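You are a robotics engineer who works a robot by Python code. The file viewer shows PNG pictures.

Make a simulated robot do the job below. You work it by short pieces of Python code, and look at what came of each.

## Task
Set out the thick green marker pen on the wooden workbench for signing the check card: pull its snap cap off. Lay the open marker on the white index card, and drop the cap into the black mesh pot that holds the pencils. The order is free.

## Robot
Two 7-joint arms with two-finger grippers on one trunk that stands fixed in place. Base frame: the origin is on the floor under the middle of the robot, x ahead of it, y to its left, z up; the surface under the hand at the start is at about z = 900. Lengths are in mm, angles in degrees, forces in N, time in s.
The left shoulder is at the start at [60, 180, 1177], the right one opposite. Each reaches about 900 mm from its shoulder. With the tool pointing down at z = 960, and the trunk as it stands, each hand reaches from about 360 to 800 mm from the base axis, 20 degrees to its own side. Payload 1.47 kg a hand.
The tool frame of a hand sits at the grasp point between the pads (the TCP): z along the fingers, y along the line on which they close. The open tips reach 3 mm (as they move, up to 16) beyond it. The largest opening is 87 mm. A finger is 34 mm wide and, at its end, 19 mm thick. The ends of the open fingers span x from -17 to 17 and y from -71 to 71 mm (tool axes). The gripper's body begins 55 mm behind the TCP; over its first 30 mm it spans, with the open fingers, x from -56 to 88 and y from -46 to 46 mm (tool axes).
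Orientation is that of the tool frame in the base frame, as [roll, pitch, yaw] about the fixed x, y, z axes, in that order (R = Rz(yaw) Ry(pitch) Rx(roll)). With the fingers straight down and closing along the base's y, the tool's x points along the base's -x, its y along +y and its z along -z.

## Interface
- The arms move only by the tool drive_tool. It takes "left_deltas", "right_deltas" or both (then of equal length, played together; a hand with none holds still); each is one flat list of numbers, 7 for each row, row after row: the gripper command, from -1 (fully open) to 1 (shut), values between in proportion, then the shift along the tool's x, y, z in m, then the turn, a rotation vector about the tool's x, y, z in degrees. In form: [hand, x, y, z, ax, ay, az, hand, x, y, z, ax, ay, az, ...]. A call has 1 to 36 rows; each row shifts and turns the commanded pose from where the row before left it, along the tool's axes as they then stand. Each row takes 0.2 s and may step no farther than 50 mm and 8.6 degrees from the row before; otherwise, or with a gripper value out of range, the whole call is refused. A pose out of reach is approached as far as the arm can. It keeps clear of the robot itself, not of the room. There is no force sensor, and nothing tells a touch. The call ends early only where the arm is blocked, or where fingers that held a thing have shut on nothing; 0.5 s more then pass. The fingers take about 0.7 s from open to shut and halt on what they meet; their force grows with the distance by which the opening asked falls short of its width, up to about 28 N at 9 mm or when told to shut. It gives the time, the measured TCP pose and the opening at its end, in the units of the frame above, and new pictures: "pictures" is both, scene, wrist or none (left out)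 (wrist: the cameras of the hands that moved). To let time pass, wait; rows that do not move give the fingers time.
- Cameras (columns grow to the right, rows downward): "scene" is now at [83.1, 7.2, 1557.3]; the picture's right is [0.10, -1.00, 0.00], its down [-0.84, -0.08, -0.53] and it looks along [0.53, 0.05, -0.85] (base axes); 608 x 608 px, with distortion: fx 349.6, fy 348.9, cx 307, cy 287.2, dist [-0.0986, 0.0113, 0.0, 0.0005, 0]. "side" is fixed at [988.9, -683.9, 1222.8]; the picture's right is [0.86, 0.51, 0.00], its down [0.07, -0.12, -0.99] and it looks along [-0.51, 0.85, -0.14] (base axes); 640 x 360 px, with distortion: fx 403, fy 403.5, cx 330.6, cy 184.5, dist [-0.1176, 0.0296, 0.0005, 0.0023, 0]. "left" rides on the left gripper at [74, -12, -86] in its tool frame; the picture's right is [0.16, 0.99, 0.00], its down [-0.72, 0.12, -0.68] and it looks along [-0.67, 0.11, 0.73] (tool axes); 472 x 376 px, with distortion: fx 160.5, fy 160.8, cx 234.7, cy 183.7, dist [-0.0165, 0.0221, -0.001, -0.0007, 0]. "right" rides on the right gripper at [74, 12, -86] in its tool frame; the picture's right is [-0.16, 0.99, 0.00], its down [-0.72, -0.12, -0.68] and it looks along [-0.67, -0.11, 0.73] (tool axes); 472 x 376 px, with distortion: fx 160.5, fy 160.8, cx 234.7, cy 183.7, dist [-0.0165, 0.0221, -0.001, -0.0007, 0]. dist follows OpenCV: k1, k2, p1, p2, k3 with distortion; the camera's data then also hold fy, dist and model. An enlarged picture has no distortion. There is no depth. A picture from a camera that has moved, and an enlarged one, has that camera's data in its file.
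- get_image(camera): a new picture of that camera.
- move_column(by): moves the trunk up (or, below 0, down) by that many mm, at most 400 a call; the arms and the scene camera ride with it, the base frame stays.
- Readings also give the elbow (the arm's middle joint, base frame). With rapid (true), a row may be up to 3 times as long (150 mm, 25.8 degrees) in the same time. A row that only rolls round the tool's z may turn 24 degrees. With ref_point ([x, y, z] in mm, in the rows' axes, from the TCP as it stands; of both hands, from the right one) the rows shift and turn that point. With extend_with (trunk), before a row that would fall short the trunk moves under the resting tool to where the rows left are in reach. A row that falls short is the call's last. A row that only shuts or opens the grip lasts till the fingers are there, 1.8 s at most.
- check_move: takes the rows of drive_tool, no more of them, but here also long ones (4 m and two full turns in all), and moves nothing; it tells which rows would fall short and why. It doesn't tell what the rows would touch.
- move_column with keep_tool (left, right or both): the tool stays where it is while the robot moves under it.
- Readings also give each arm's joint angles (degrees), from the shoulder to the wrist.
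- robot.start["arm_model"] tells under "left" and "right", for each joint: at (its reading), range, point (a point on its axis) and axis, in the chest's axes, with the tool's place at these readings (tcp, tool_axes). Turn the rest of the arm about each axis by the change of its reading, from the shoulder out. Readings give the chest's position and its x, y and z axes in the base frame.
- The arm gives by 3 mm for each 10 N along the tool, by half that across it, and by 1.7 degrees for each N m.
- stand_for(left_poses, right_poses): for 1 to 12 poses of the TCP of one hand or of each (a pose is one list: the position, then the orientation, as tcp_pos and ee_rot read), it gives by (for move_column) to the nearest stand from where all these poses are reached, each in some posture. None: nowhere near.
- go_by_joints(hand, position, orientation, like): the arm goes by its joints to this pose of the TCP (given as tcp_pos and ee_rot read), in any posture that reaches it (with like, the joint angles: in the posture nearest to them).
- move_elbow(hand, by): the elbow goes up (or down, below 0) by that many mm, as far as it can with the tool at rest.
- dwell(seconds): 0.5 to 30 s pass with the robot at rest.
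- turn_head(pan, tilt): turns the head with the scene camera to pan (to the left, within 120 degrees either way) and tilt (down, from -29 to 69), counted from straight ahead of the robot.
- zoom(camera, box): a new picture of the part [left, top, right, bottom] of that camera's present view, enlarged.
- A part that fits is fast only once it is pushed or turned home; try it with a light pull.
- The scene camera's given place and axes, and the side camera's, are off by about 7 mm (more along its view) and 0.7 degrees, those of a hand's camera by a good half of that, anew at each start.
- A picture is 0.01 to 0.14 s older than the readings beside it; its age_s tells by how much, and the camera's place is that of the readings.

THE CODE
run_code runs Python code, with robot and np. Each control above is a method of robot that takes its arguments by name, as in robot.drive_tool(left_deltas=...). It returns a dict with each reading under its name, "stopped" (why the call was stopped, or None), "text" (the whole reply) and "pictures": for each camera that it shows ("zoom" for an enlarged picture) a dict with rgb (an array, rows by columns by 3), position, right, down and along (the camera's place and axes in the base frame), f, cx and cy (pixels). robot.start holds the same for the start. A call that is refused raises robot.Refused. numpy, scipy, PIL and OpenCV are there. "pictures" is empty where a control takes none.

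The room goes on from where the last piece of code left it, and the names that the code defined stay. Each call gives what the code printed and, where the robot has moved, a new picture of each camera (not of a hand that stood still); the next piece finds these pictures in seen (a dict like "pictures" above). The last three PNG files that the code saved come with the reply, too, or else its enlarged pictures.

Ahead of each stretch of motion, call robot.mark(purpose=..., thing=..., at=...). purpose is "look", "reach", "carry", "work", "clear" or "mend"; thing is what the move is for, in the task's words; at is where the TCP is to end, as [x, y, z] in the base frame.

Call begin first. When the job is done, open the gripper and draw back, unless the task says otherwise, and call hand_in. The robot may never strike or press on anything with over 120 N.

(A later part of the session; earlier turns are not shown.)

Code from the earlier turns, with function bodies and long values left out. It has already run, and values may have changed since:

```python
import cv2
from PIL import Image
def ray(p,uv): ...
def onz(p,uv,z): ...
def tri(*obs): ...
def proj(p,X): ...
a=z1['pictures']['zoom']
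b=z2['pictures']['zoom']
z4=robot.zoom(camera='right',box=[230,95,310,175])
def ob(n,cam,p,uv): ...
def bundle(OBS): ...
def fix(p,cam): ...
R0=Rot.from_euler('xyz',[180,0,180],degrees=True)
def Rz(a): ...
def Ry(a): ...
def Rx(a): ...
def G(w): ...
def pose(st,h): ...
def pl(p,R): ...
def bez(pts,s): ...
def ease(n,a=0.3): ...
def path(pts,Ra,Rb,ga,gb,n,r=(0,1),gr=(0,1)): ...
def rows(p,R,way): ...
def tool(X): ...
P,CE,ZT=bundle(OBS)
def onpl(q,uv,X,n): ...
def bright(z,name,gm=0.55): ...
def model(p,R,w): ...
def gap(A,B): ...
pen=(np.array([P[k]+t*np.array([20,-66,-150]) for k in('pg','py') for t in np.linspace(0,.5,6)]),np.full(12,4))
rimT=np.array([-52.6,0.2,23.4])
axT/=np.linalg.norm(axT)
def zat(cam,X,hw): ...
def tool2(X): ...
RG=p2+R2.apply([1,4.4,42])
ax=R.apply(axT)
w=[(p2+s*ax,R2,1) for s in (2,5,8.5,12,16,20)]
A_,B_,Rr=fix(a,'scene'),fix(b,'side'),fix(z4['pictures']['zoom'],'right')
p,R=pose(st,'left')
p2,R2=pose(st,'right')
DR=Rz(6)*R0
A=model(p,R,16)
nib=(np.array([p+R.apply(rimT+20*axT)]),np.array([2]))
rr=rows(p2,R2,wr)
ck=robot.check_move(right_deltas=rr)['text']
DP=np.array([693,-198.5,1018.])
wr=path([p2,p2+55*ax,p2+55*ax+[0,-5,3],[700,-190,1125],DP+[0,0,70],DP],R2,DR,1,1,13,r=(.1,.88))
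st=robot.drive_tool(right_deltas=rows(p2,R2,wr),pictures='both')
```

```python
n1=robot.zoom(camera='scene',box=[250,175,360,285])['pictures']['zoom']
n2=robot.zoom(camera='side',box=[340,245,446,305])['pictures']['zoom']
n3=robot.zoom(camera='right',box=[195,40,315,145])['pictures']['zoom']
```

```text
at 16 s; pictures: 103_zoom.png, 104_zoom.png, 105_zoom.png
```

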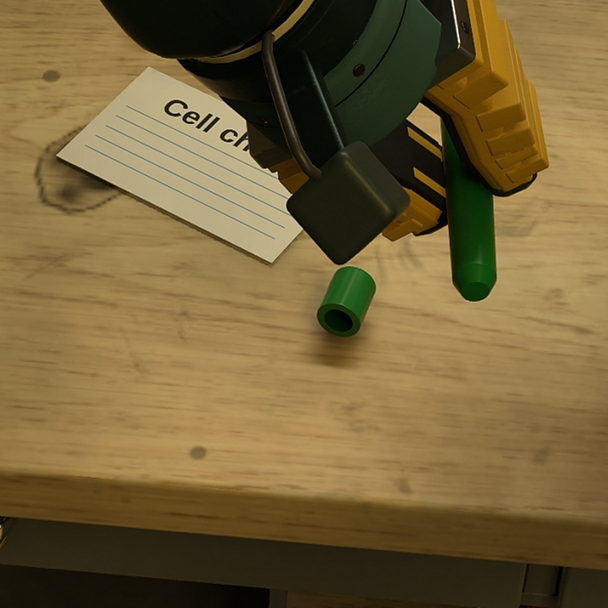

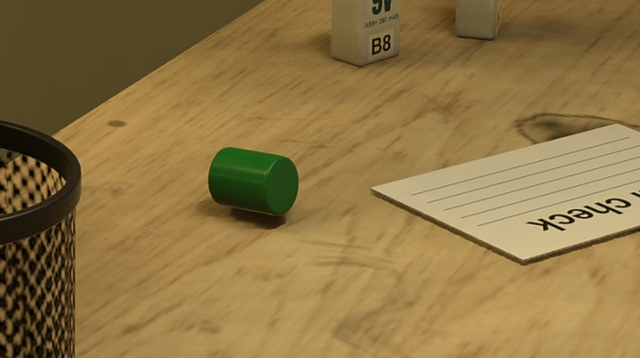

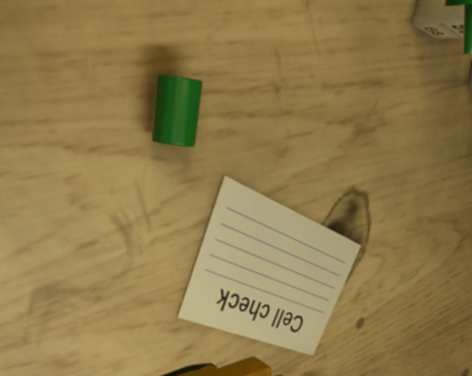

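```python
N1,N2,N3=fix(n1,'scene'),fix(n2,'side'),fix(n3,'right')
print('cap',tri((N1,(347,301)),(N2,(253,181)),(N3,(177,111))))
print('ends',onz(N1,(339,319),907.5).round(1),onz(N2,(283,186),907.5).round(1),onz(N3,(180,78),908).round(1),onz(N3,(174,144),908).round(1))
print('card',[onz(N3,uv,898.3).round(1) for uv in [(360,245),(225,176),(178,318),(313,354)]],onz(N1,(272,263),898.3).round(1),onz(N1,(56,156),898.3).round(1))
def cpose(st,h):
    p,R=pose(st,h);M=np.array(st['chest axes']);return M@(p-np.array(st['chest position']))+[30.1,-0.4,1176.8],R
p,R=cpose(st,'left');p2,R2=cpose(st,'right')
CC=np.array([761,122,0.]);CR=Rz(62.6)*Ry(-11.2)*R0
CP=CC-CR.apply([-4,0,15]);CP[2]=921.1;print(CP)
Cpre=CP+[0,0,16]
wl=path([p,[660,80,1090],Cpre+[-5,-2,60],Cpre],R,CR,1,1,14,r=(0,.9))
print([round(gap(model(a1,A1,16),model(p2,R2,0))) for a1,A1,_ in wl])
ck=robot.check_move(left_deltas=rows(p,R,wl+[(CP,CR,1)]))['text'];print(ck)
if ck.startswith('every'):
    robot.mark(purpose='carry',thing='open marker',at=CP.tolist())
    st=robot.drive_tool(left_deltas=rows(p,R,wl),pictures='both')
    print(st['text'],cpose(st,'left')[0])
    m1=robot.zoom(camera='left',box=[110,40,360,240])['pictures']['zoom'];m2=zat('side',CP,55);m3=zat('right',CP,65)
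```

```text
cap (array([665.7,  46.9, 909.6]), [2.4, 2.5, 3.3])
ends [659.   48.3 907.5] [677.9  47.1 907.5] [651.6  53.3 908. ] [676.4  48.1 908. ]
card [array([754.8, 197.7, 898.3]), array([696.7,  85.6, 898.3]), array([764.7,  50.4, 898.3]), array([821.9, 163.6, 898.3])] [698.2  83.4 898.3] [756.6 196.2 898.3]
[757.8534595 115.929708  921.1      ]
[110, 105, 100, 100, 104, 107, 111, 96, 78, 66, 66, 74, 83, 86]
rows 15 max step [26.6  6.7]
every row is in reach
rows 14 max step [26.6  6.7]
t: 19.5
left_tcp_pos: [757.8, 116.7, 935.7]
left_ee_rot: [-180.0, 11.2, -117.3]
left_grip_width: 2.0
left_joint angles: [-10.7, 80.5, -16.0, 35.3, -16.3, 64.4, 76.9]
left_elbow: [420.2, 134.0, 1219.9]
right_tcp_pos: [704.9, -84.3, 1100.2]
right_ee_rot: [148.1, 0.0, -174.3]
right_grip_width: 0.0
right_joint angles: [2.4, 58.0, 11.0, 52.4, 2.8, 72.5, -2.5]
right_elbow: [389.2, -240.4, 1325.9]
left joints allow a turn about the tool's z of: [260.0, -100.0]
trunk travel left (down, up): [-176.0, 54.0]
chest position: [30.4, 0.1, 1176.7]
chest axes: [[1.0, 0.0, 0.0001], [0.0, 1.0, 0.0001], [-0.0001, -0.0001, 1.0]]
head pan, tilt: [5.6, 57.8] [757.4759 116.1759 935.7156]
at 19 s; pictures: scene, left, side, 108_zoom.png, 110_zoom.png, 112_zoom.png
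```

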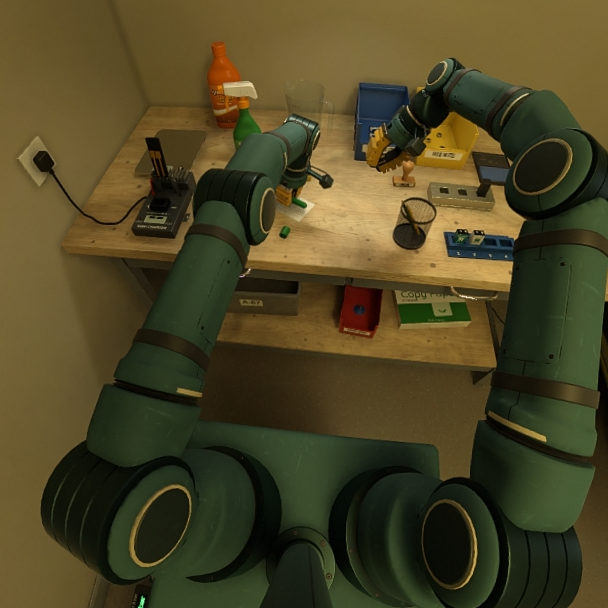

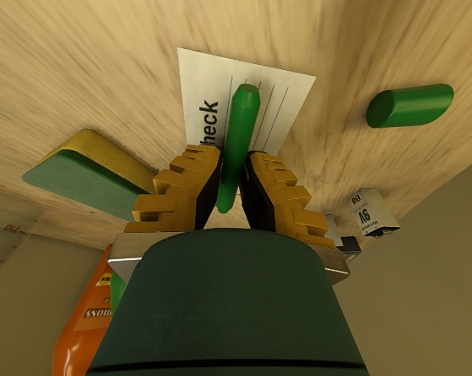

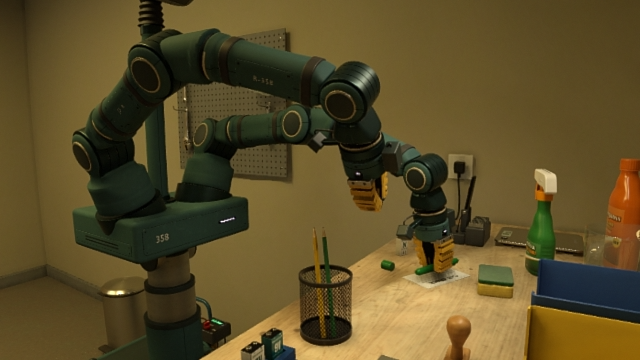

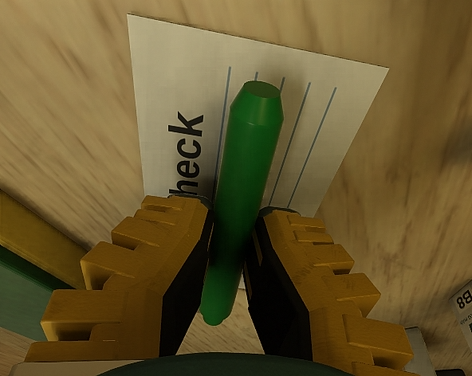

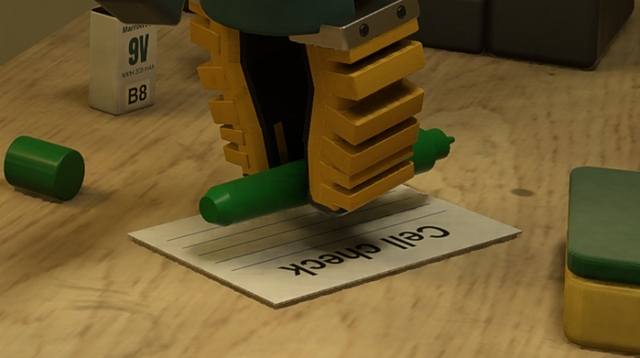

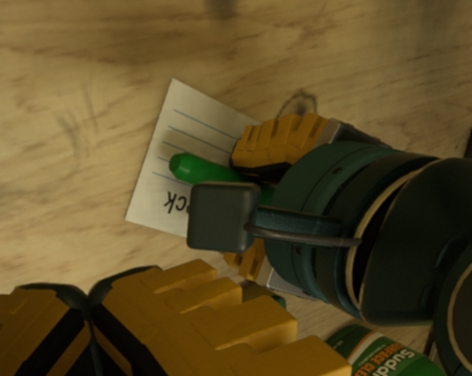

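```python
import time
def capz():
    z=robot.zoom(camera='scene',box=[240,185,330,275]);im=z['pictures']['zoom']['rgb'].astype(int)
    m=((im[...,1]>im[...,0]+25)&(im[...,1]>im[...,2]+30)).astype(np.uint8)
    n,lab,stt,cen=cv2.connectedComponentsWithStats(m)
    q=fix(z['pictures']['zoom'],'scene')
    print([(stt[i,4],cen[i].round(1),onz(q,cen[i],908).round(1)) for i in range(1,n) if stt[i,4]>500]);return z['pictures']['zoom']
capz();time.sleep(0.3);n1=capz()
n2=robot.zoom(camera='left',box=[350,60,470,156])['pictures']['zoom']
M1=fix(m1,'left');p,R=pose(st,'left')
for uv in [(128,14),(389,68)]: print(onz(M1,uv,898.3).round(1),tool(onz(M1,uv,898.3)))
```

```text
[(np.int32(3097), array([402. , 123.1]), array([757.8,  89.2, 908. ])), (np.int32(2551), array([309.8, 311. ]), array([656.8, 112.1, 908. ]))]
[(np.int32(3115), array([401.7, 122.9]), array([757.8,  89.3, 908. ])), (np.int32(2546), array([309.8, 311. ]), array([656.7, 112.1, 908. ]))]
[765.4  48.  898.3] [ 63.8 -38.2  25.5]
[698.7  82.5 898.3] [63.6 36.8 25.5]
at 19 s; pictures: 114_zoom.png, 115_zoom.png, 116_zoom.png
```

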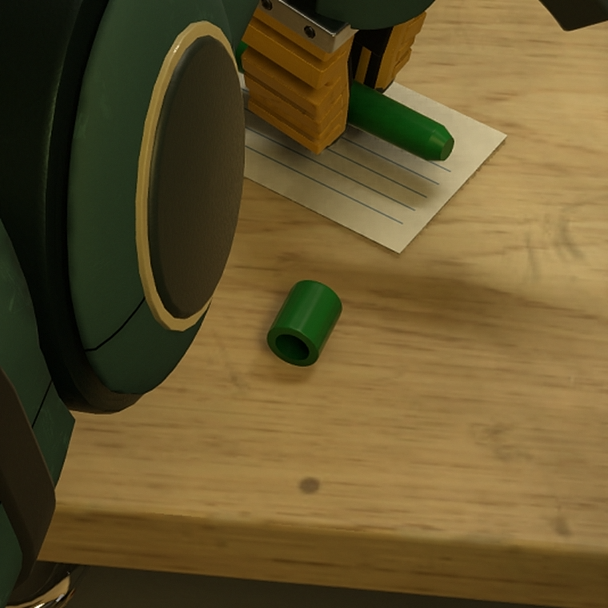

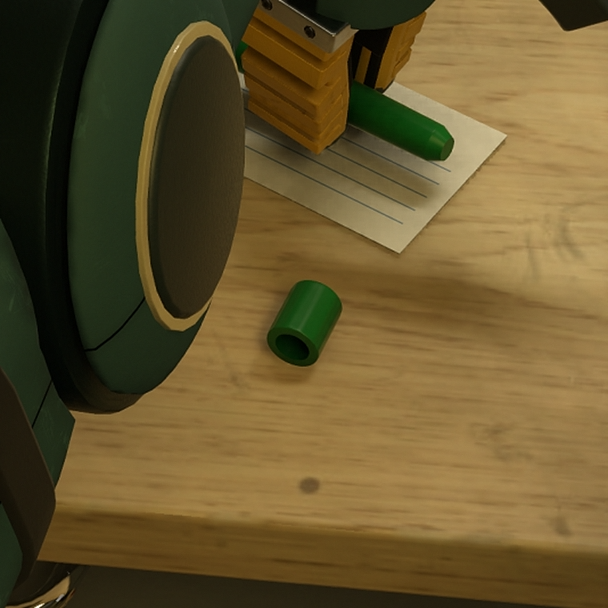

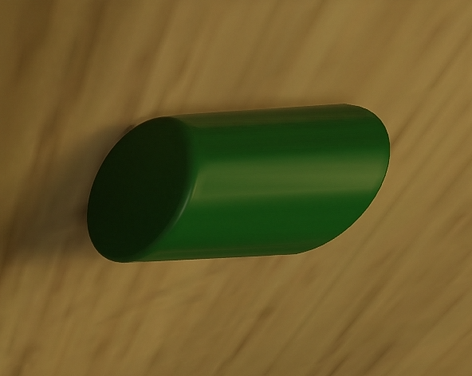

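```python
p,R=cpose(st,'left')
q=np.array([p[0],p[1],921.0])
w=[(p+(q-p)*s,R,1) for s in (.3,.7,.93,1)]
robot.mark(purpose='carry',thing='open marker',at=q.tolist())
st=robot.drive_tool(left_deltas=rows(p,R,w));print(cpose(st,'left')[0],st['stopped'])
robot.mark(purpose='clear',thing='open marker',at=(q+[0,0,35]).tolist())
st=robot.drive_tool(left_deltas=rows(q,R,[(q,R,G(13)),(q,R,G(20)),(q,R,G(34))]),pictures='both')
print(st['text'],cpose(st,'left')[0])
o1=robot.zoom(camera='left',box=[110,40,360,240])['pictures']['zoom'];o2=zat('side',CP+[-20,0,0],55);o3=zat('scene',CP+[-40,0,0],45)
```

```text
rows 4 max step [5.9 0. ]
[757.92538 117.3     923.07278] None
rows 3 max step [0 0]
t: 22.4
left_tcp_pos: [759.5, 117.6, 921.1]
left_ee_rot: [-180.0, 11.2, -117.3]
left_grip_width: 35.9
left_joint angles: [-10.1, 82.2, -16.0, 34.1, -16.2, 63.8, 76.9]
left_elbow: [423.4, 133.7, 1210.5]
right_tcp_pos: [705.0, -84.2, 1100.1]
right_ee_rot: [148.1, 0.0, -174.3]
right_grip_width: 0.0
right_joint angles: [2.5, 58.0, 11.0, 52.5, 2.8, 72.4, -2.5]
right_elbow: [389.2, -240.4, 1325.9]
left joints allow a turn about the tool's z of: [260.0, -100.0]
trunk travel left (down, up): [-176.0, 54.0]
chest position: [30.5, -0.6, 1175.5]
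chest axes: [[1.0, 0.0, 0.0], [0.0, 1.0, 0.0], [0.0, 0.0, 1.0]]
head pan, tilt: [5.6, 57.8] [759.1 117.8 922.4]
at 22 s; pictures: scene, left, side, 119_zoom.png, 121_zoom.png, 123_zoom.png
```

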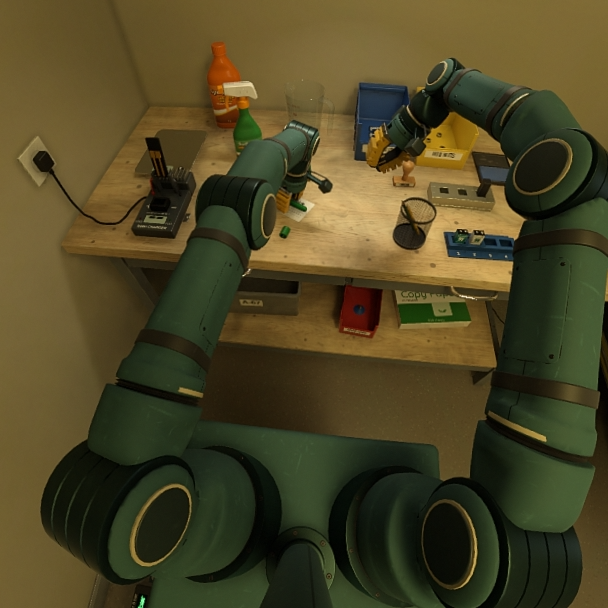

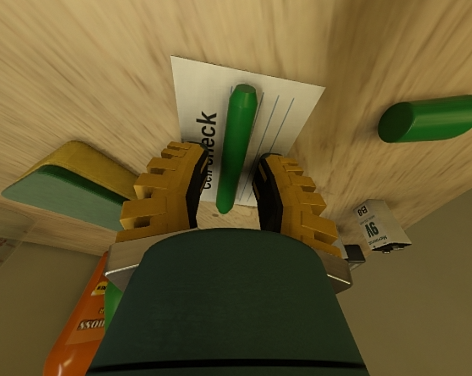

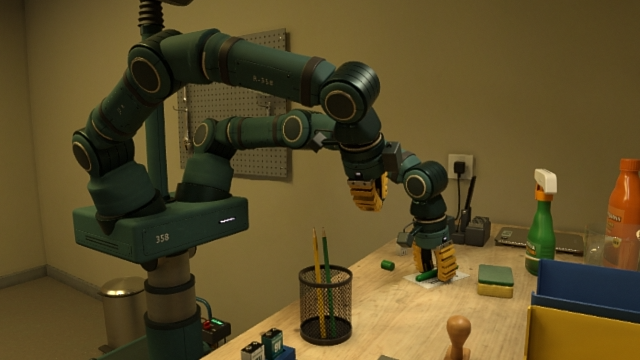

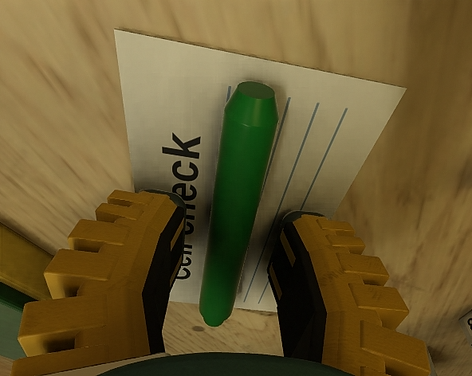

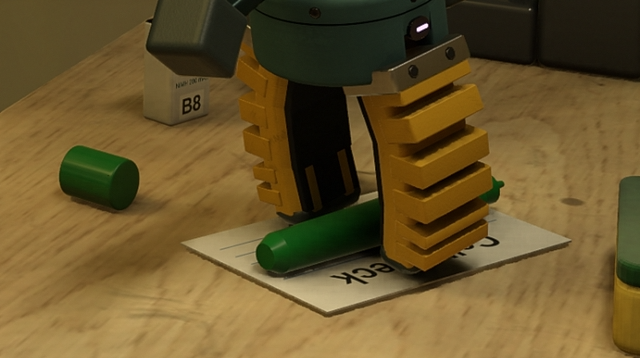

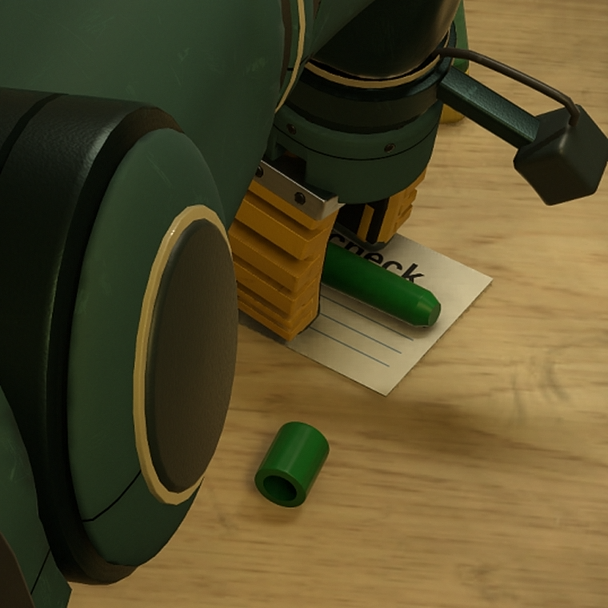

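```python
O2,O3=fix(o2,'side'),fix(o3,'scene')
e=tri((O2,(125,185)),(fix(n2,'left'),(143,190)));print('closed end',e,'mouth',onz(O3,(280,487),e[0][2]).round(1))
p,R=cpose(st,'left')
LH=np.array([570,285,1140.]);LHR=Rz(30)*R0
wl=path([p,p+[0,0,80],p+[-20,10,150],LH],R,LHR,G(34),-1,13,r=(.25,1),gr=(.2,.7))
print([x[0].round() for x in wl[:5]])
rl=rows(p,R,wl);ck=robot.check_move(left_deltas=rl)['text'];print(ck)
if ck.startswith('every'):
    robot.mark(purpose='clear',thing='open marker',at=LH.tolist())
    st=robot.drive_tool(left_deltas=rl,pictures='both');print(st['text'])
    o3=robot.zoom(camera='scene',box=[240,170,330,260])['pictures']['zoom'];o2=robot.zoom(camera='side',box=[370,245,480,307])['pictures']['zoom'];o1=zat('right',[670,112,905],45)
```

```text
closed end (array([663.7, 108.7, 906.6]), [0.4, 0.4]) mouth [640.3 116.4 906.6]
[array([759., 118., 930.]), array([758., 118., 950.]), array([754., 122., 979.]), array([ 743.,  130., 1011.]), array([ 726.,  144., 1039.])]
rows 13 max step [35.6  4.5]
every row is in reach
t: 25.5
left_tcp_pos: [568.6, 288.2, 1138.2]
left_ee_rot: [179.8, 0.1, -150.2]
left_grip_width: 87.3
left_joint angles: [-0.2, 26.8, -7.5, 91.7, -19.3, 60.8, 32.8]
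left_elbow: [257.0, 289.2, 1464.4]
right_tcp_pos: [705.0, -84.1, 1100.0]
right_ee_rot: [148.1, 0.0, -174.2]
right_grip_width: 0.0
right_joint angles: [2.4, 57.9, 11.0, 52.4, 2.8, 72.5, -2.5]
right_elbow: [389.2, -240.4, 1325.9]
left joints allow a turn about the tool's z of: [220.0, -200.0]
trunk travel left (down, up): [-176.0, 54.0]
chest position: [30.5, -0.5, 1175.3]
chest axes: [[1.0, 0.0, 0.0], [0.0, 1.0, -0.0001], [0.0, 0.0001, 1.0]]
head pan, tilt: [5.6, 57.8]
at 25 s; pictures: scene, left, side, 127_zoom.png, 128_zoom.png, 130_zoom.png
```

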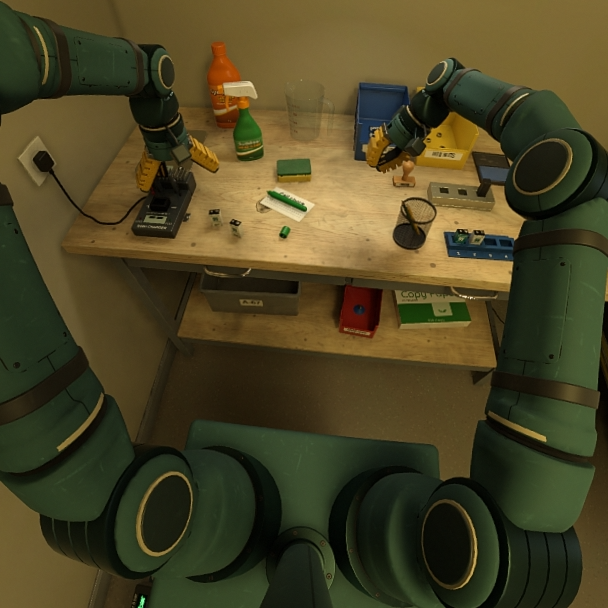

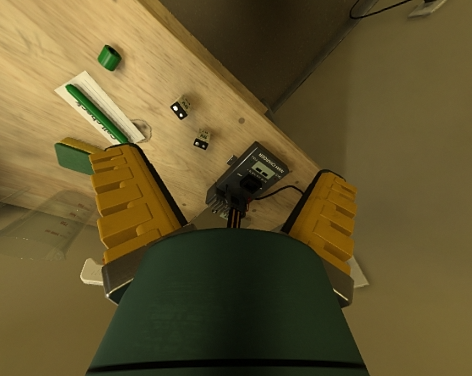

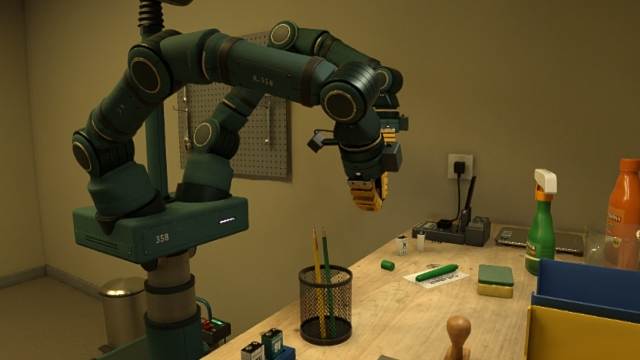

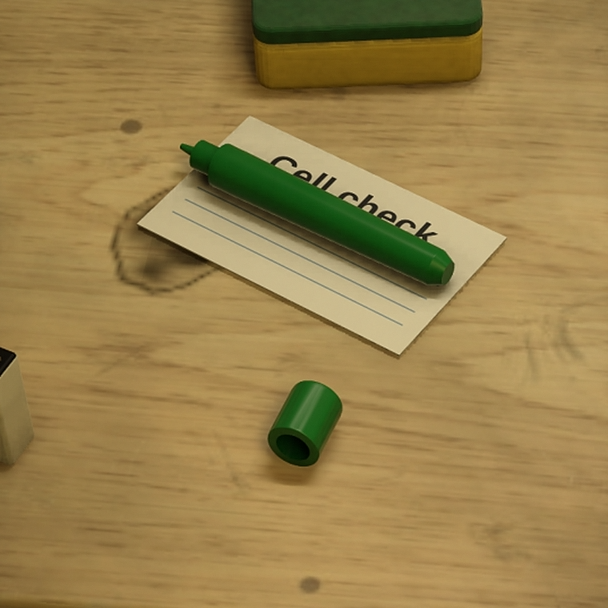

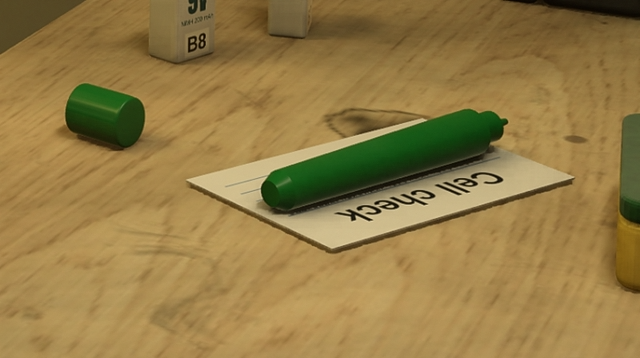

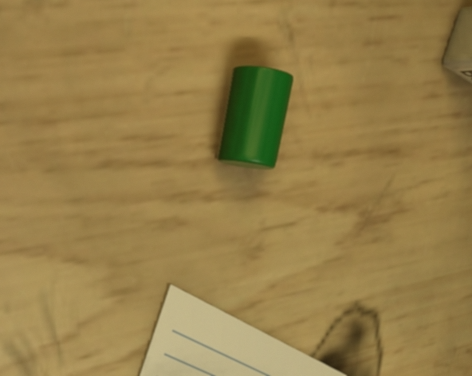

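```python
O1=fix(o1,'right');e1,e2=onz(O1,(263,70),907),onz(O1,(246,163),907);print(e1,e2,np.degrees(np.arctan2(*(e2-e1)[[1,0]])))
p2,R2=cpose(st,'right');p,R=cpose(st,'left')
KG=np.array([652,113,915.]);KR=Rz(-18)*R0;Kpre=KG+[0,0,38]
wr=path([p2,[670,60,1090],Kpre+[0,0,60],Kpre],R2,KR,G(14),G(46),12,r=(0,.85),gr=(0,.4))
print([round(gap(model(a1,A1,46),model(p,R,87))) for a1,A1,_ in wr],[round(gap(model(a1,A1,46),pen)) for a1,A1,_ in wr])
ck=robot.check_move(right_deltas=rows(p2,R2,wr+[(KG,KR,0)]))['text'];print(ck)
if ck.startswith('every'):
    robot.mark(purpose='mend',thing='snap cap',at=KG.tolist())
    st=robot.drive_tool(right_deltas=rows(p2,R2,wr),pictures='both');print(st['text'],cpose(st,'right')[0])
    q1=robot.zoom(camera='right',box=[140,70,330,221])['pictures']['zoom'];q2=zat('side',KG+[10,0,12],55);q3=zat('left',KG+[0,0,12],70)
```

```text
[638.17856516 118.37015565 907.        ] [662.70576616 112.6810324  907.        ] -13.058918986931834
[285, 267, 242, 215, 191, 167, 131, 100, 79, 77, 85, 88] [59, 65, 78, 96, 116, 138, 158, 176, 193, 204, 208, 210]
rows 13 max step [38.   4.9]
every row is in reach
rows 12 max step [29.3  4.9]
t: 28.2
left_tcp_pos: [568.7, 287.8, 1138.6]
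left_ee_rot: [179.8, 0.1, -150.2]
left_grip_width: 87.3
left_joint angles: [-0.2, 26.9, -7.5, 91.4, -19.2, 61.0, 32.8]
left_elbow: [259.3, 290.8, 1463.5]
right_tcp_pos: [654.1, 113.1, 952.7]
right_ee_rot: [179.8, -0.3, 162.2]
right_grip_width: 47.2
right_joint angles: [-28.3, 76.9, -10.3, 51.5, -9.0, 60.8, 48.1]
right_elbow: [384.2, -37.4, 1275.2]
right joints allow a turn about the tool's z of: [140.0, -240.0]
trunk travel left (down, up): [-176.0, 54.0]
chest position: [30.7, -0.5, 1175.3]
chest axes: [[1.0, 0.0, -0.0002], [0.0, 1.0, -0.0001], [0.0002, 0.0001, 1.0]]
head pan, tilt: [5.6, 57.8] [653.54452 113.22226 954.33604]
at 28 s; pictures: scene, right, side, 134_zoom.png, 136_zoom.png, 138_zoom.png
```

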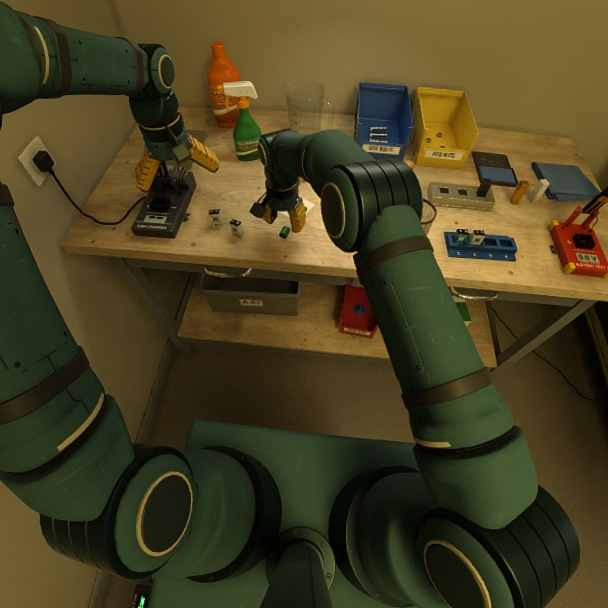

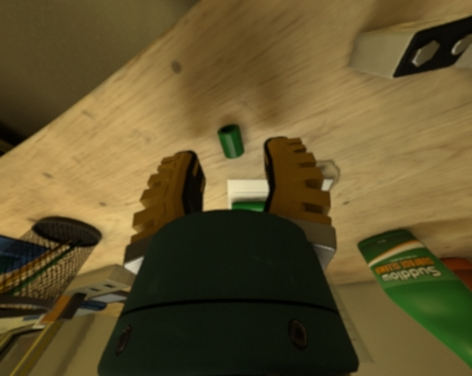

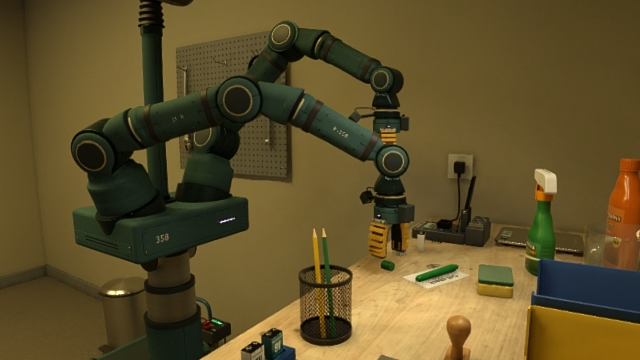

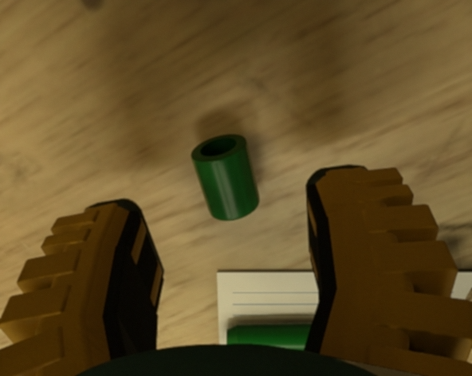

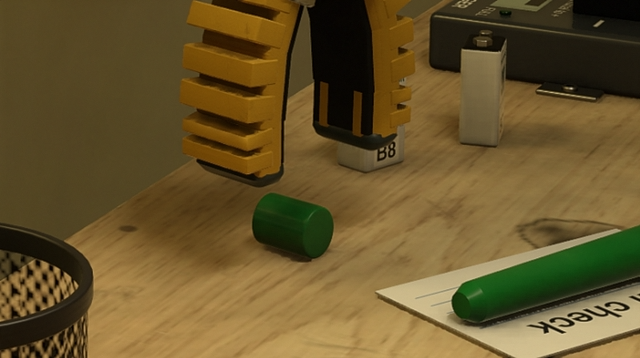

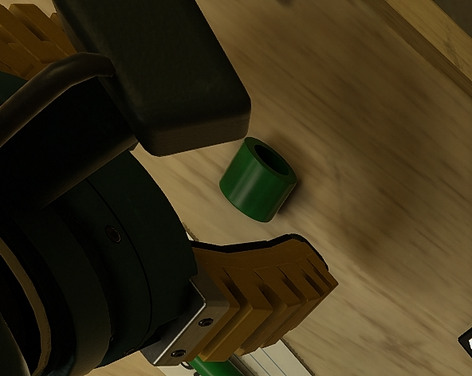

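```python
p2,R2=pose(st,'right')
Q1,Q2,Q3=fix(q1,'right'),fix(q2,'side'),fix(q3,'left')
x=tri((Q1,(219,148)),(Q3,(271,159)));print('mouth',x,tool2(x[0]))
x=tri((Q1,(234.5,205)),(Q2,(318,232)));print('end',x,tool2(x[0]))
for uv in [(219,148),(234.5,205)]: print(tool2(onz(Q1,uv,906.5)))
print(proj(Q2,p2+R2.apply([0,0,15])),proj(Q2,p2+R2.apply([0,0,46])),proj(Q2,p2+R2.apply([0,-34,15])),proj(Q2,p2+R2.apply([0,34,15])))
```

```text
mouth (array([637. , 118. , 912.5]), [0.8, 0.8]) [17.6 -0.7 40.3]
end (array([662. , 110.7, 906.2]), [0.2, 0.2]) [-8.5 -0.  46.5]
[15.7 -1.7 46.3]
[-8.1 -0.2 46.2]
[302.68999902 149.6330983 ] [301.02434022 225.08581372] [244.07183195 168.53065868] [358.49412772 131.64273892]
at 28 s; pictures: none, as the robot has not moved
```

```python
KG=p2+R2.apply([4.2,-0.5,37.0])
GH=G(13.5)
w=path([p2,p2+R2.apply([4.2,-.5,15]),KG],R2,R2,G(46),G(36),5)+[(KG,R2,G(26)),(KG,R2,GH),(KG,R2,GH)]
robot.mark(purpose='mend',thing='snap cap',at=KG.tolist())
st=robot.drive_tool(right_deltas=rows(p2,R2,w),pictures='both');print(st['text'],cpose(st,'right')[0])
q1=robot.zoom(camera='right',box=[170,110,300,213]);q2=zat('side',KG+[10,0,12],50)
bright(q1,'q1.png');Image.fromarray(q2['rgb']).save('q2.png')
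```

```text
rows 8 max step [9.3 0. ]
t: 30.6
left_tcp_pos: [568.6, 287.7, 1138.6]
left_ee_rot: [179.8, 0.1, -150.2]
left_grip_width: 87.3
left_joint angles: [-0.2, 26.9, -7.5, 91.4, -19.2, 61.0, 32.8]
left_elbow: [259.3, 290.8, 1463.5]
right_tcp_pos: [647.8, 115.2, 916.5]
right_ee_rot: [179.8, -0.2, 162.2]
right_grip_width: 17.9
right_joint angles: [-27.8, 79.7, -10.5, 52.3, -9.1, 57.2, 48.5]
right_elbow: [386.9, -34.7, 1257.6]
right joints allow a turn about the tool's z of: [140.0, -240.0]
trunk travel left (down, up): [-176.0, 54.0]
chest position: [30.5, -0.6, 1175.3]
chest axes: [[1.0, 0.0, 0.0], [0.0, 1.0, 0.0], [0.0, 0.0, 1.0]]
head pan, tilt: [5.6, 57.8] [647.4 115.4 918. ]
at 31 s; pictures: scene, right, side, q1.png, q2.png
```

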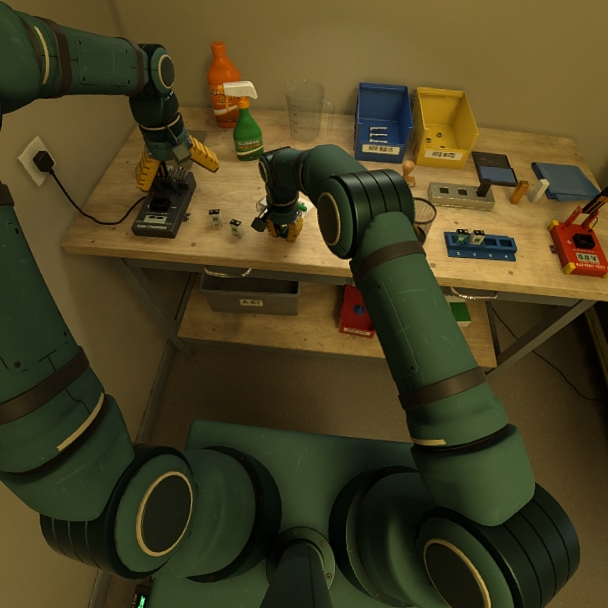

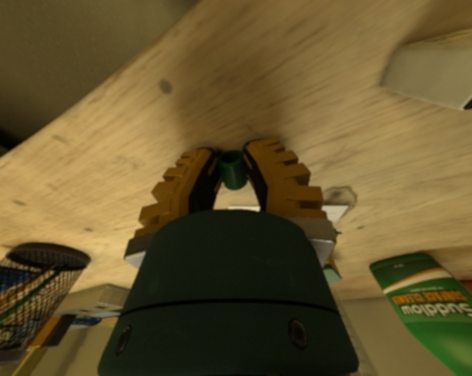

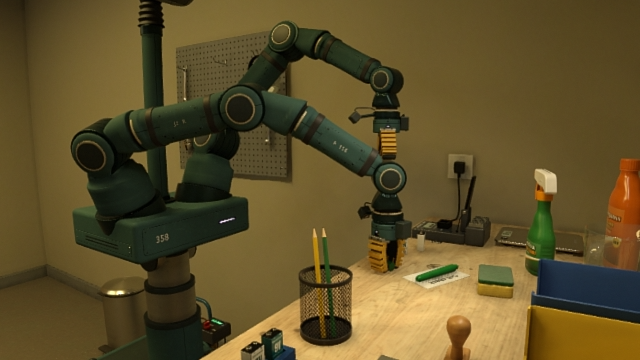

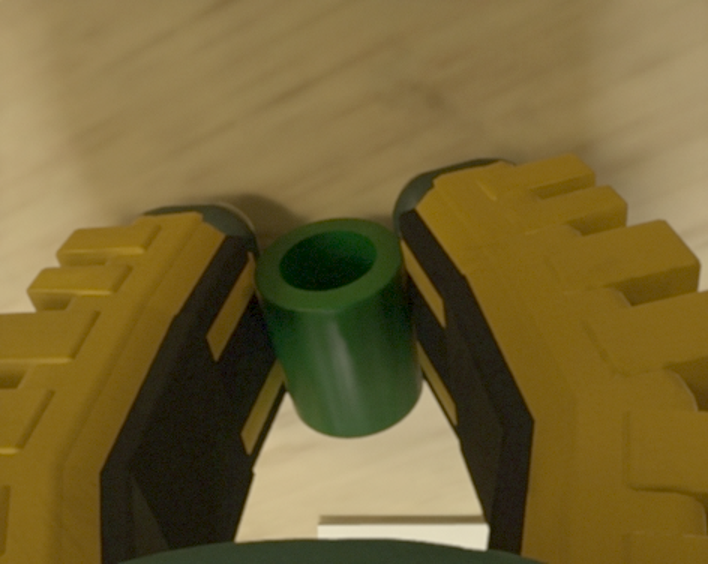

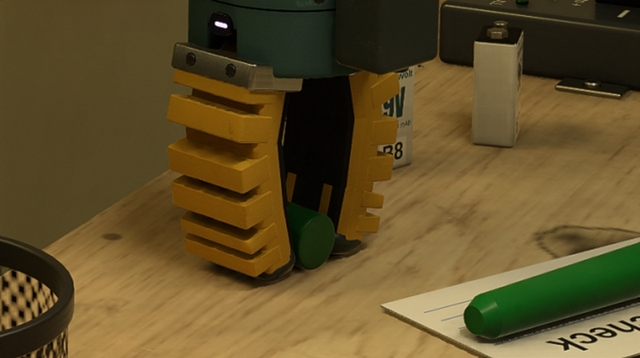

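```python
p2,R2=cpose(st,'right')
pen=(np.array([P[k]+t*(f-P[k]) for k,f in(('pg',np.array([700.3,-208.4,903])),('py',np.array([688.5,-219.7,903]))) for t in np.linspace(0,.6,12)]),np.full(24,4))
rimS=(np.array([[677+40*np.cos(t),-193.5+40*np.sin(t),995] for t in np.linspace(0,6.28,40)]),np.full(40,3))
DP=np.array([688,-198,1022.]);DR=Rz(-18)*R0
wr=path([p2,p2+[0,0,90],[715,-20,1070],[705,-198,1100],DP+[0,0,45],DP],R2,DR,GH,GH,17)
print([(round(gap(model(a1,A1,20),pen)),round(gap(model(a1,A1,20),rimS))) for a1,A1,_ in wr])
rr=rows(p2,R2,wr);ck=robot.check_move(right_deltas=rr)['text'];print(ck)
if ck.startswith('every') and min(gap(model(a1,A1,20),pen) for a1,A1,_ in wr)>10:
    robot.mark(purpose='carry',thing='snap cap',at=DP.tolist())
    st=robot.drive_tool(right_deltas=rr,pictures='both');print(st['text'],cpose(st,'right')[0])
    q1=robot.zoom(camera='right',box=[110,30,360,229])['pictures']['zoom'];q2=zat('side',DP+[-10,0,-10],95);q3=zat('scene',DP+[-10,0,-30],50)
```

```text
[(219, 223), (213, 220), (201, 213), (183, 199), (161, 182), (139, 161), (117, 138), (96, 114), (73, 92), (51, 73), (34, 60), (29, 55), (38, 55), (35, 44), (27, 27), (20, 15), (18, 10)]
rows 17 max step [31.  0.]
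every row is in reach
t: 34.4
left_tcp_pos: [568.5, 287.7, 1138.7]
left_ee_rot: [179.8, 0.1, -150.2]
left_grip_width: 87.3
left_joint angles: [-0.2, 26.9, -7.5, 91.4, -19.2, 61.0, 32.8]
left_elbow: [259.3, 290.8, 1463.5]
right_tcp_pos: [688.0, -197.6, 1020.4]
right_ee_rot: [-179.8, 0.1, 161.8]
right_grip_width: 17.9
right_joint angles: [-6.3, 55.5, -12.9, 65.7, -11.2, 59.6, 23.0]
right_elbow: [380.1, -214.8, 1351.4]
right joints allow a turn about the tool's z of: [180.0, -220.0]
trunk travel left (down, up): [-176.0, 54.0]
chest position: [30.5, -0.7, 1175.3]
chest axes: [[1.0, 0.0, 0.0], [0.0, 1.0, 0.0], [0.0, 0.0, 1.0]]
head pan, tilt: [5.6, 57.8] [ 687.6 -197.3 1021.9]
at 34 s; pictures: scene, right, side, 147_zoom.png, 149_zoom.png, 151_zoom.png
```

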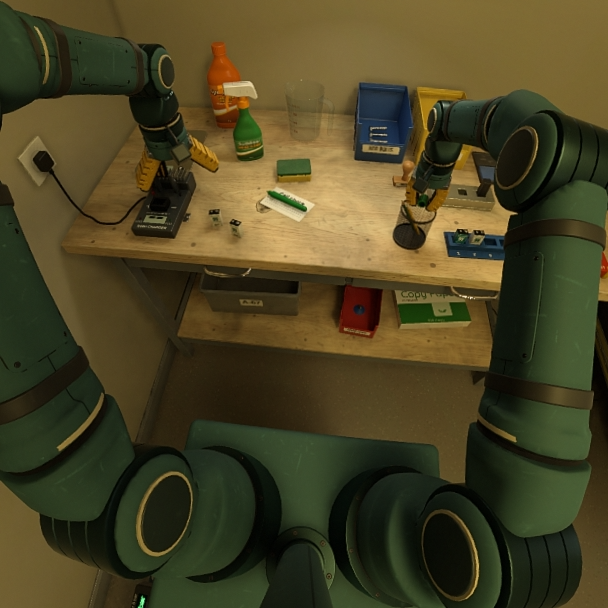

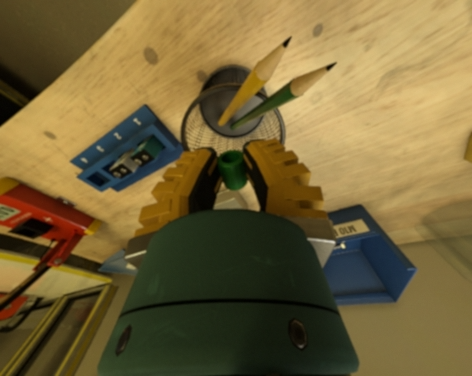

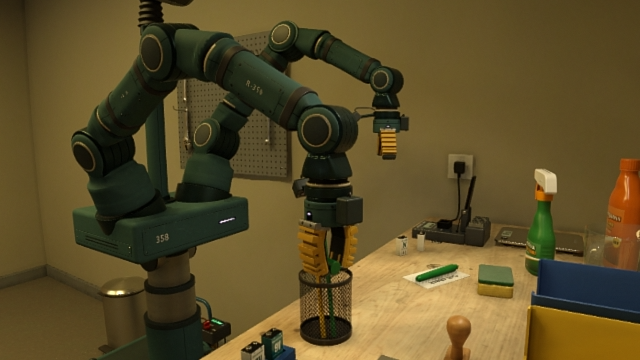

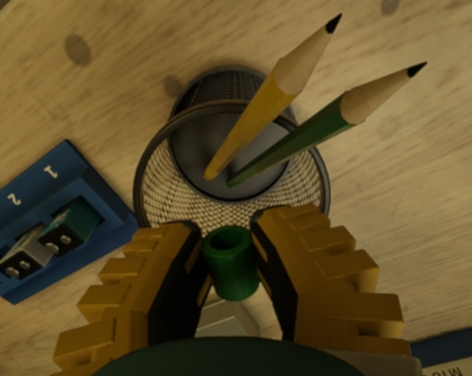

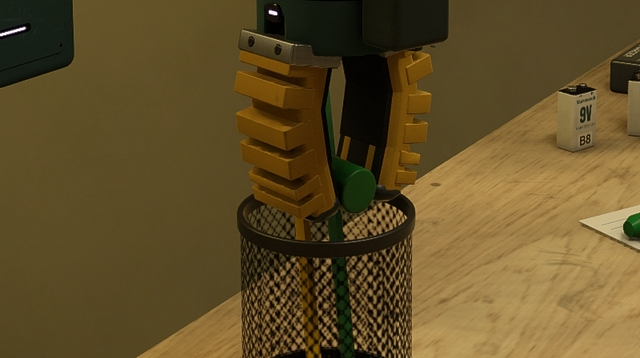

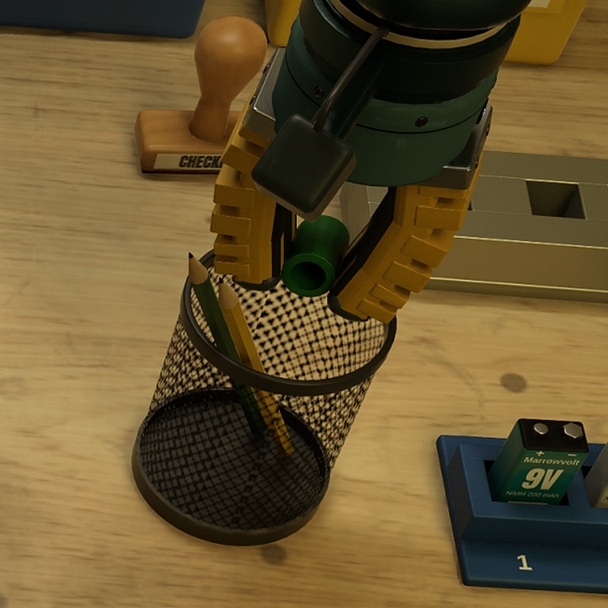

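```python
Q1,Q2,Q3=fix(q1,'right'),fix(q2,'side'),fix(q3,'scene')
cc=tri((Q2,(347,184)),(Q3,(316,257)));pc=tri((Q2,(326,213)),(Q3,(288,313)));print(cc,pc)
p2,R2=cpose(st,'right')
if np.linalg.norm((cc[0]-pc[0])[:2])<17:
    robot.mark(purpose='clear',thing='snap cap',at=p2.tolist())
    st=robot.drive_tool(right_deltas=rows(p2,R2,[(p2,R2,G(36))]),pictures='both');print(st['text'])
    q1=robot.zoom(camera='right',box=[160,50,310,170]);q2=robot.zoom(camera='side',box=[250,265,400,355]);q3=zat('scene',DP+[-10,0,-50],45)
```

```text
(array([ 691.8, -200.4, 1010.8]), [1.3, 1.3]) (array([ 677.7, -194.3,  992.7]), [0.2, 0.2])
rows 1 max step [0 0]
t: 35.2
left_tcp_pos: [568.5, 287.7, 1138.6]
left_ee_rot: [179.8, 0.1, -150.2]
left_grip_width: 87.3
left_joint angles: [-0.2, 26.9, -7.5, 91.4, -19.2, 61.0, 32.8]
left_elbow: [259.3, 290.8, 1463.5]
right_tcp_pos: [688.2, -197.5, 1020.4]
right_ee_rot: [-179.8, 0.1, 161.8]
right_grip_width: 38.1
right_joint angles: [-6.3, 55.6, -12.9, 65.7, -11.2, 59.6, 23.0]
right_elbow: [382.7, -215.1, 1349.1]
right joints allow a turn about the tool's z of: [180.0, -220.0]
trunk travel left (down, up): [-176.0, 54.0]
chest position: [30.5, -0.6, 1175.3]
chest axes: [[1.0, 0.0, 0.0], [0.0, 1.0, 0.0], [0.0, 0.0, 1.0]]
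head pan, tilt: [5.6, 57.8]
at 35 s; pictures: scene, right, side, 154_zoom.png, 155_zoom.png, 157_zoom.png
```

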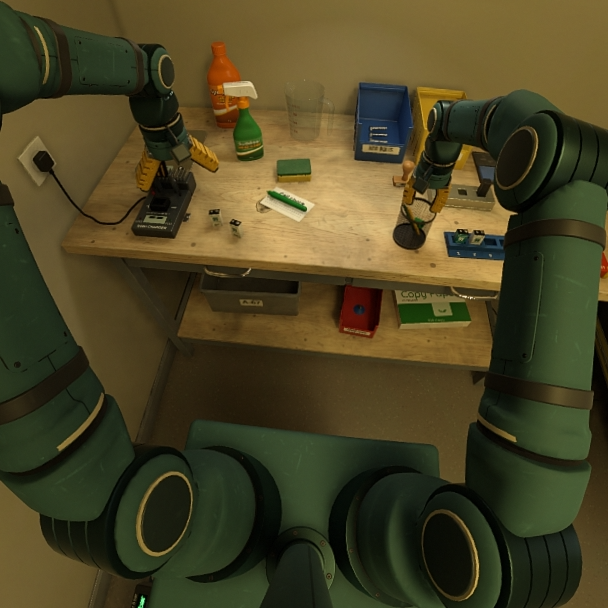

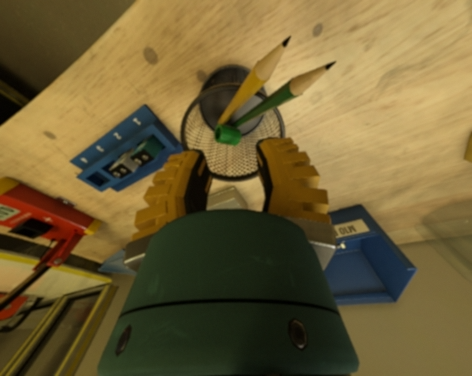

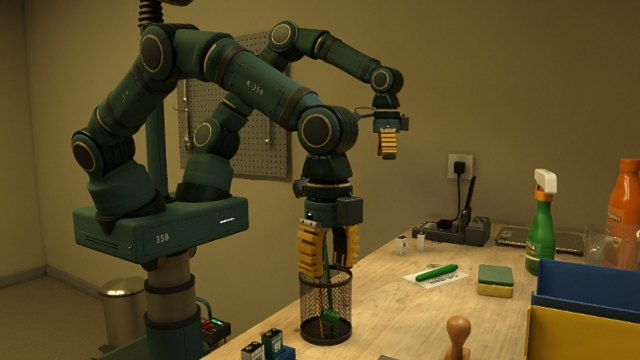

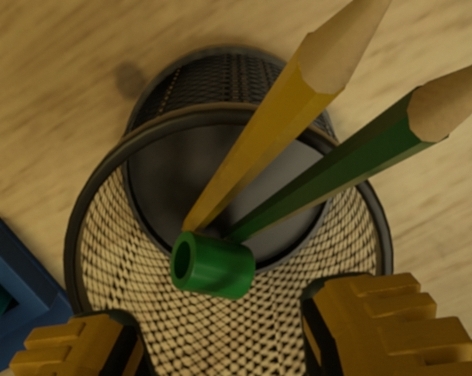

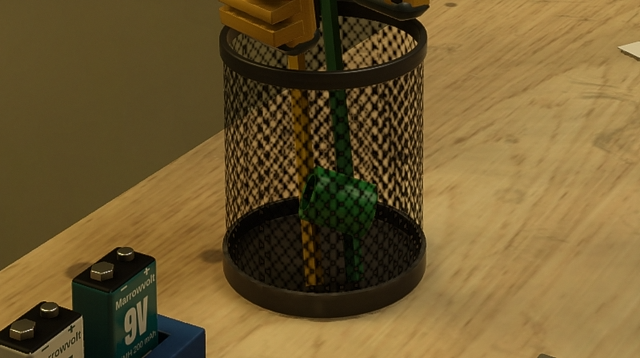

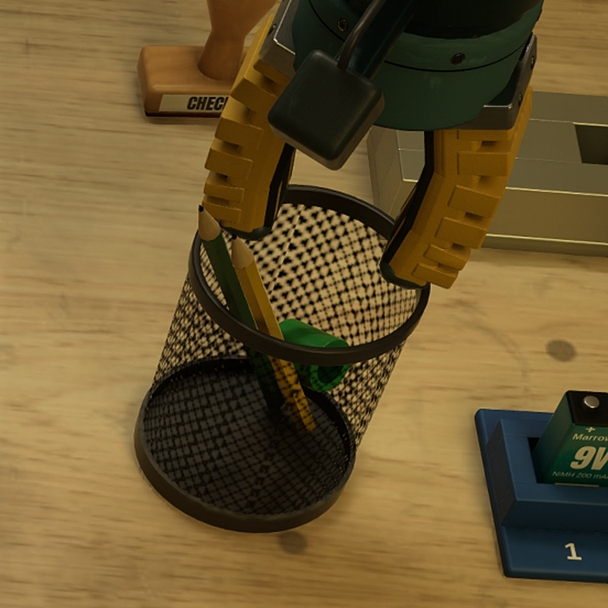

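```python
p2,R2=cpose(st,'right')
RH=np.array([600,-290,1180.])
wr=path([p2,p2+[5,-8,110],RH],R2,R2,G(36),-1,9,gr=(.3,.8))
print([round(gap(model(a1,A1,(1-g_)*43.5),pen)) for a1,A1,g_ in wr])
rr=rows(p2,R2,wr);ck=robot.check_move(right_deltas=rr)['text'];print(ck)
if ck.startswith('every'):
    robot.mark(purpose='clear',thing='snap cap',at=RH.tolist())
    st=robot.drive_tool(right_deltas=rr,pictures='both');print(st['text'])
    f1=robot.zoom(camera='scene',box=[250,130,450,280]);f2=robot.zoom(camera='side',box=[270,220,510,355]);f3=zat('right',[680,-195,950],45)
```

```text
[22, 33, 48, 62, 77, 94, 112, 129, 135]
rows 9 max step [30.6  0. ]
every row is in reach
t: 37.5
left_tcp_pos: [568.7, 287.6, 1138.5]
left_ee_rot: [179.8, 0.1, -150.2]
left_grip_width: 87.3
left_joint angles: [-0.2, 26.9, -7.5, 91.4, -19.2, 61.0, 32.8]
left_elbow: [259.3, 290.8, 1463.5]
right_tcp_pos: [600.0, -290.6, 1179.1]
right_ee_rot: [180.0, 0.3, 161.6]
right_grip_width: 86.7
right_joint angles: [-6.1, 29.9, -15.1, 80.6, -13.5, 68.0, 16.3]
right_elbow: [273.3, -270.5, 1459.2]
right joints allow a turn about the tool's z of: [200.0, -200.0]
trunk travel left (down, up): [-176.0, 54.0]
chest position: [30.6, -0.6, 1175.3]
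chest axes: [[1.0, 0.0, -0.0001], [0.0, 1.0, 0.0], [0.0001, 0.0, 1.0]]
head pan, tilt: [5.6, 57.8]
at 37 s; pictures: scene, right, side, 161_zoom.png, 162_zoom.png, 164_zoom.png
```

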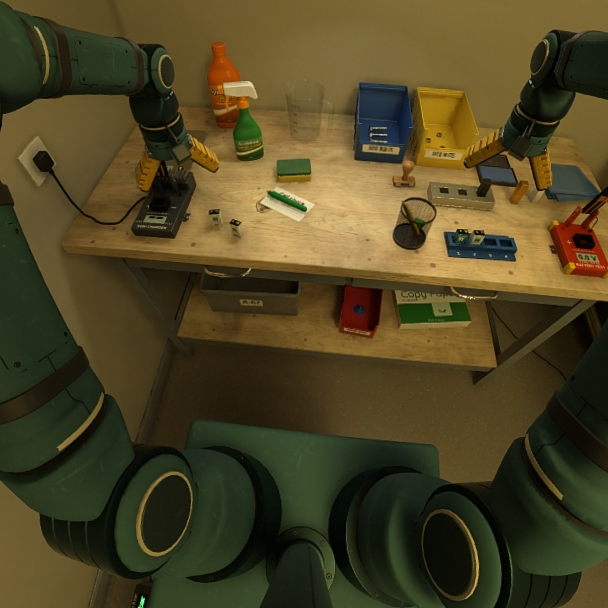

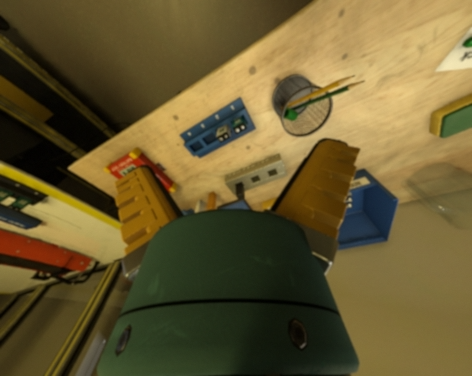

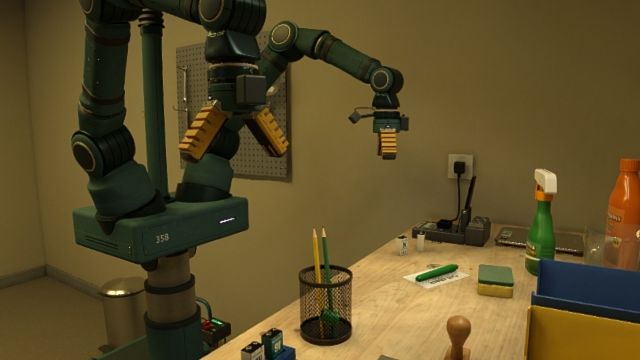

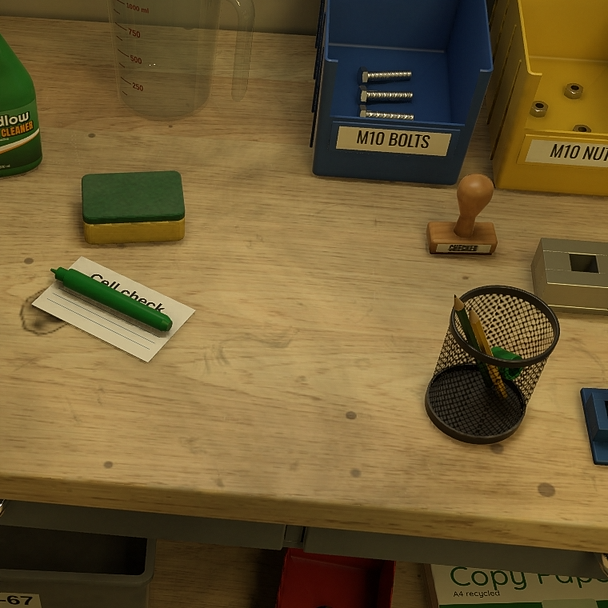

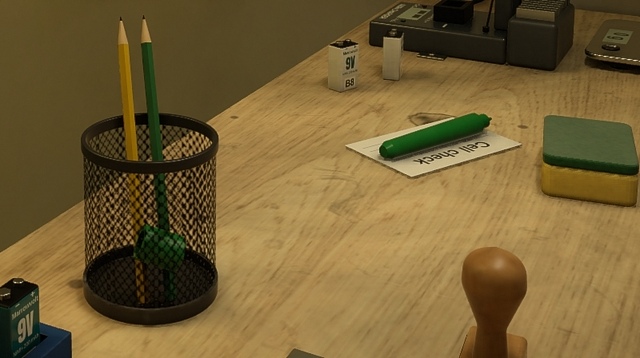

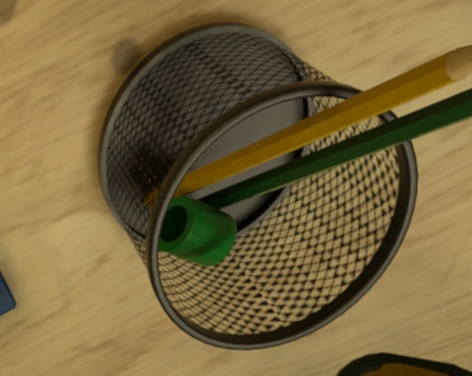

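Request:
hand_in()

```text
Handed in.
```

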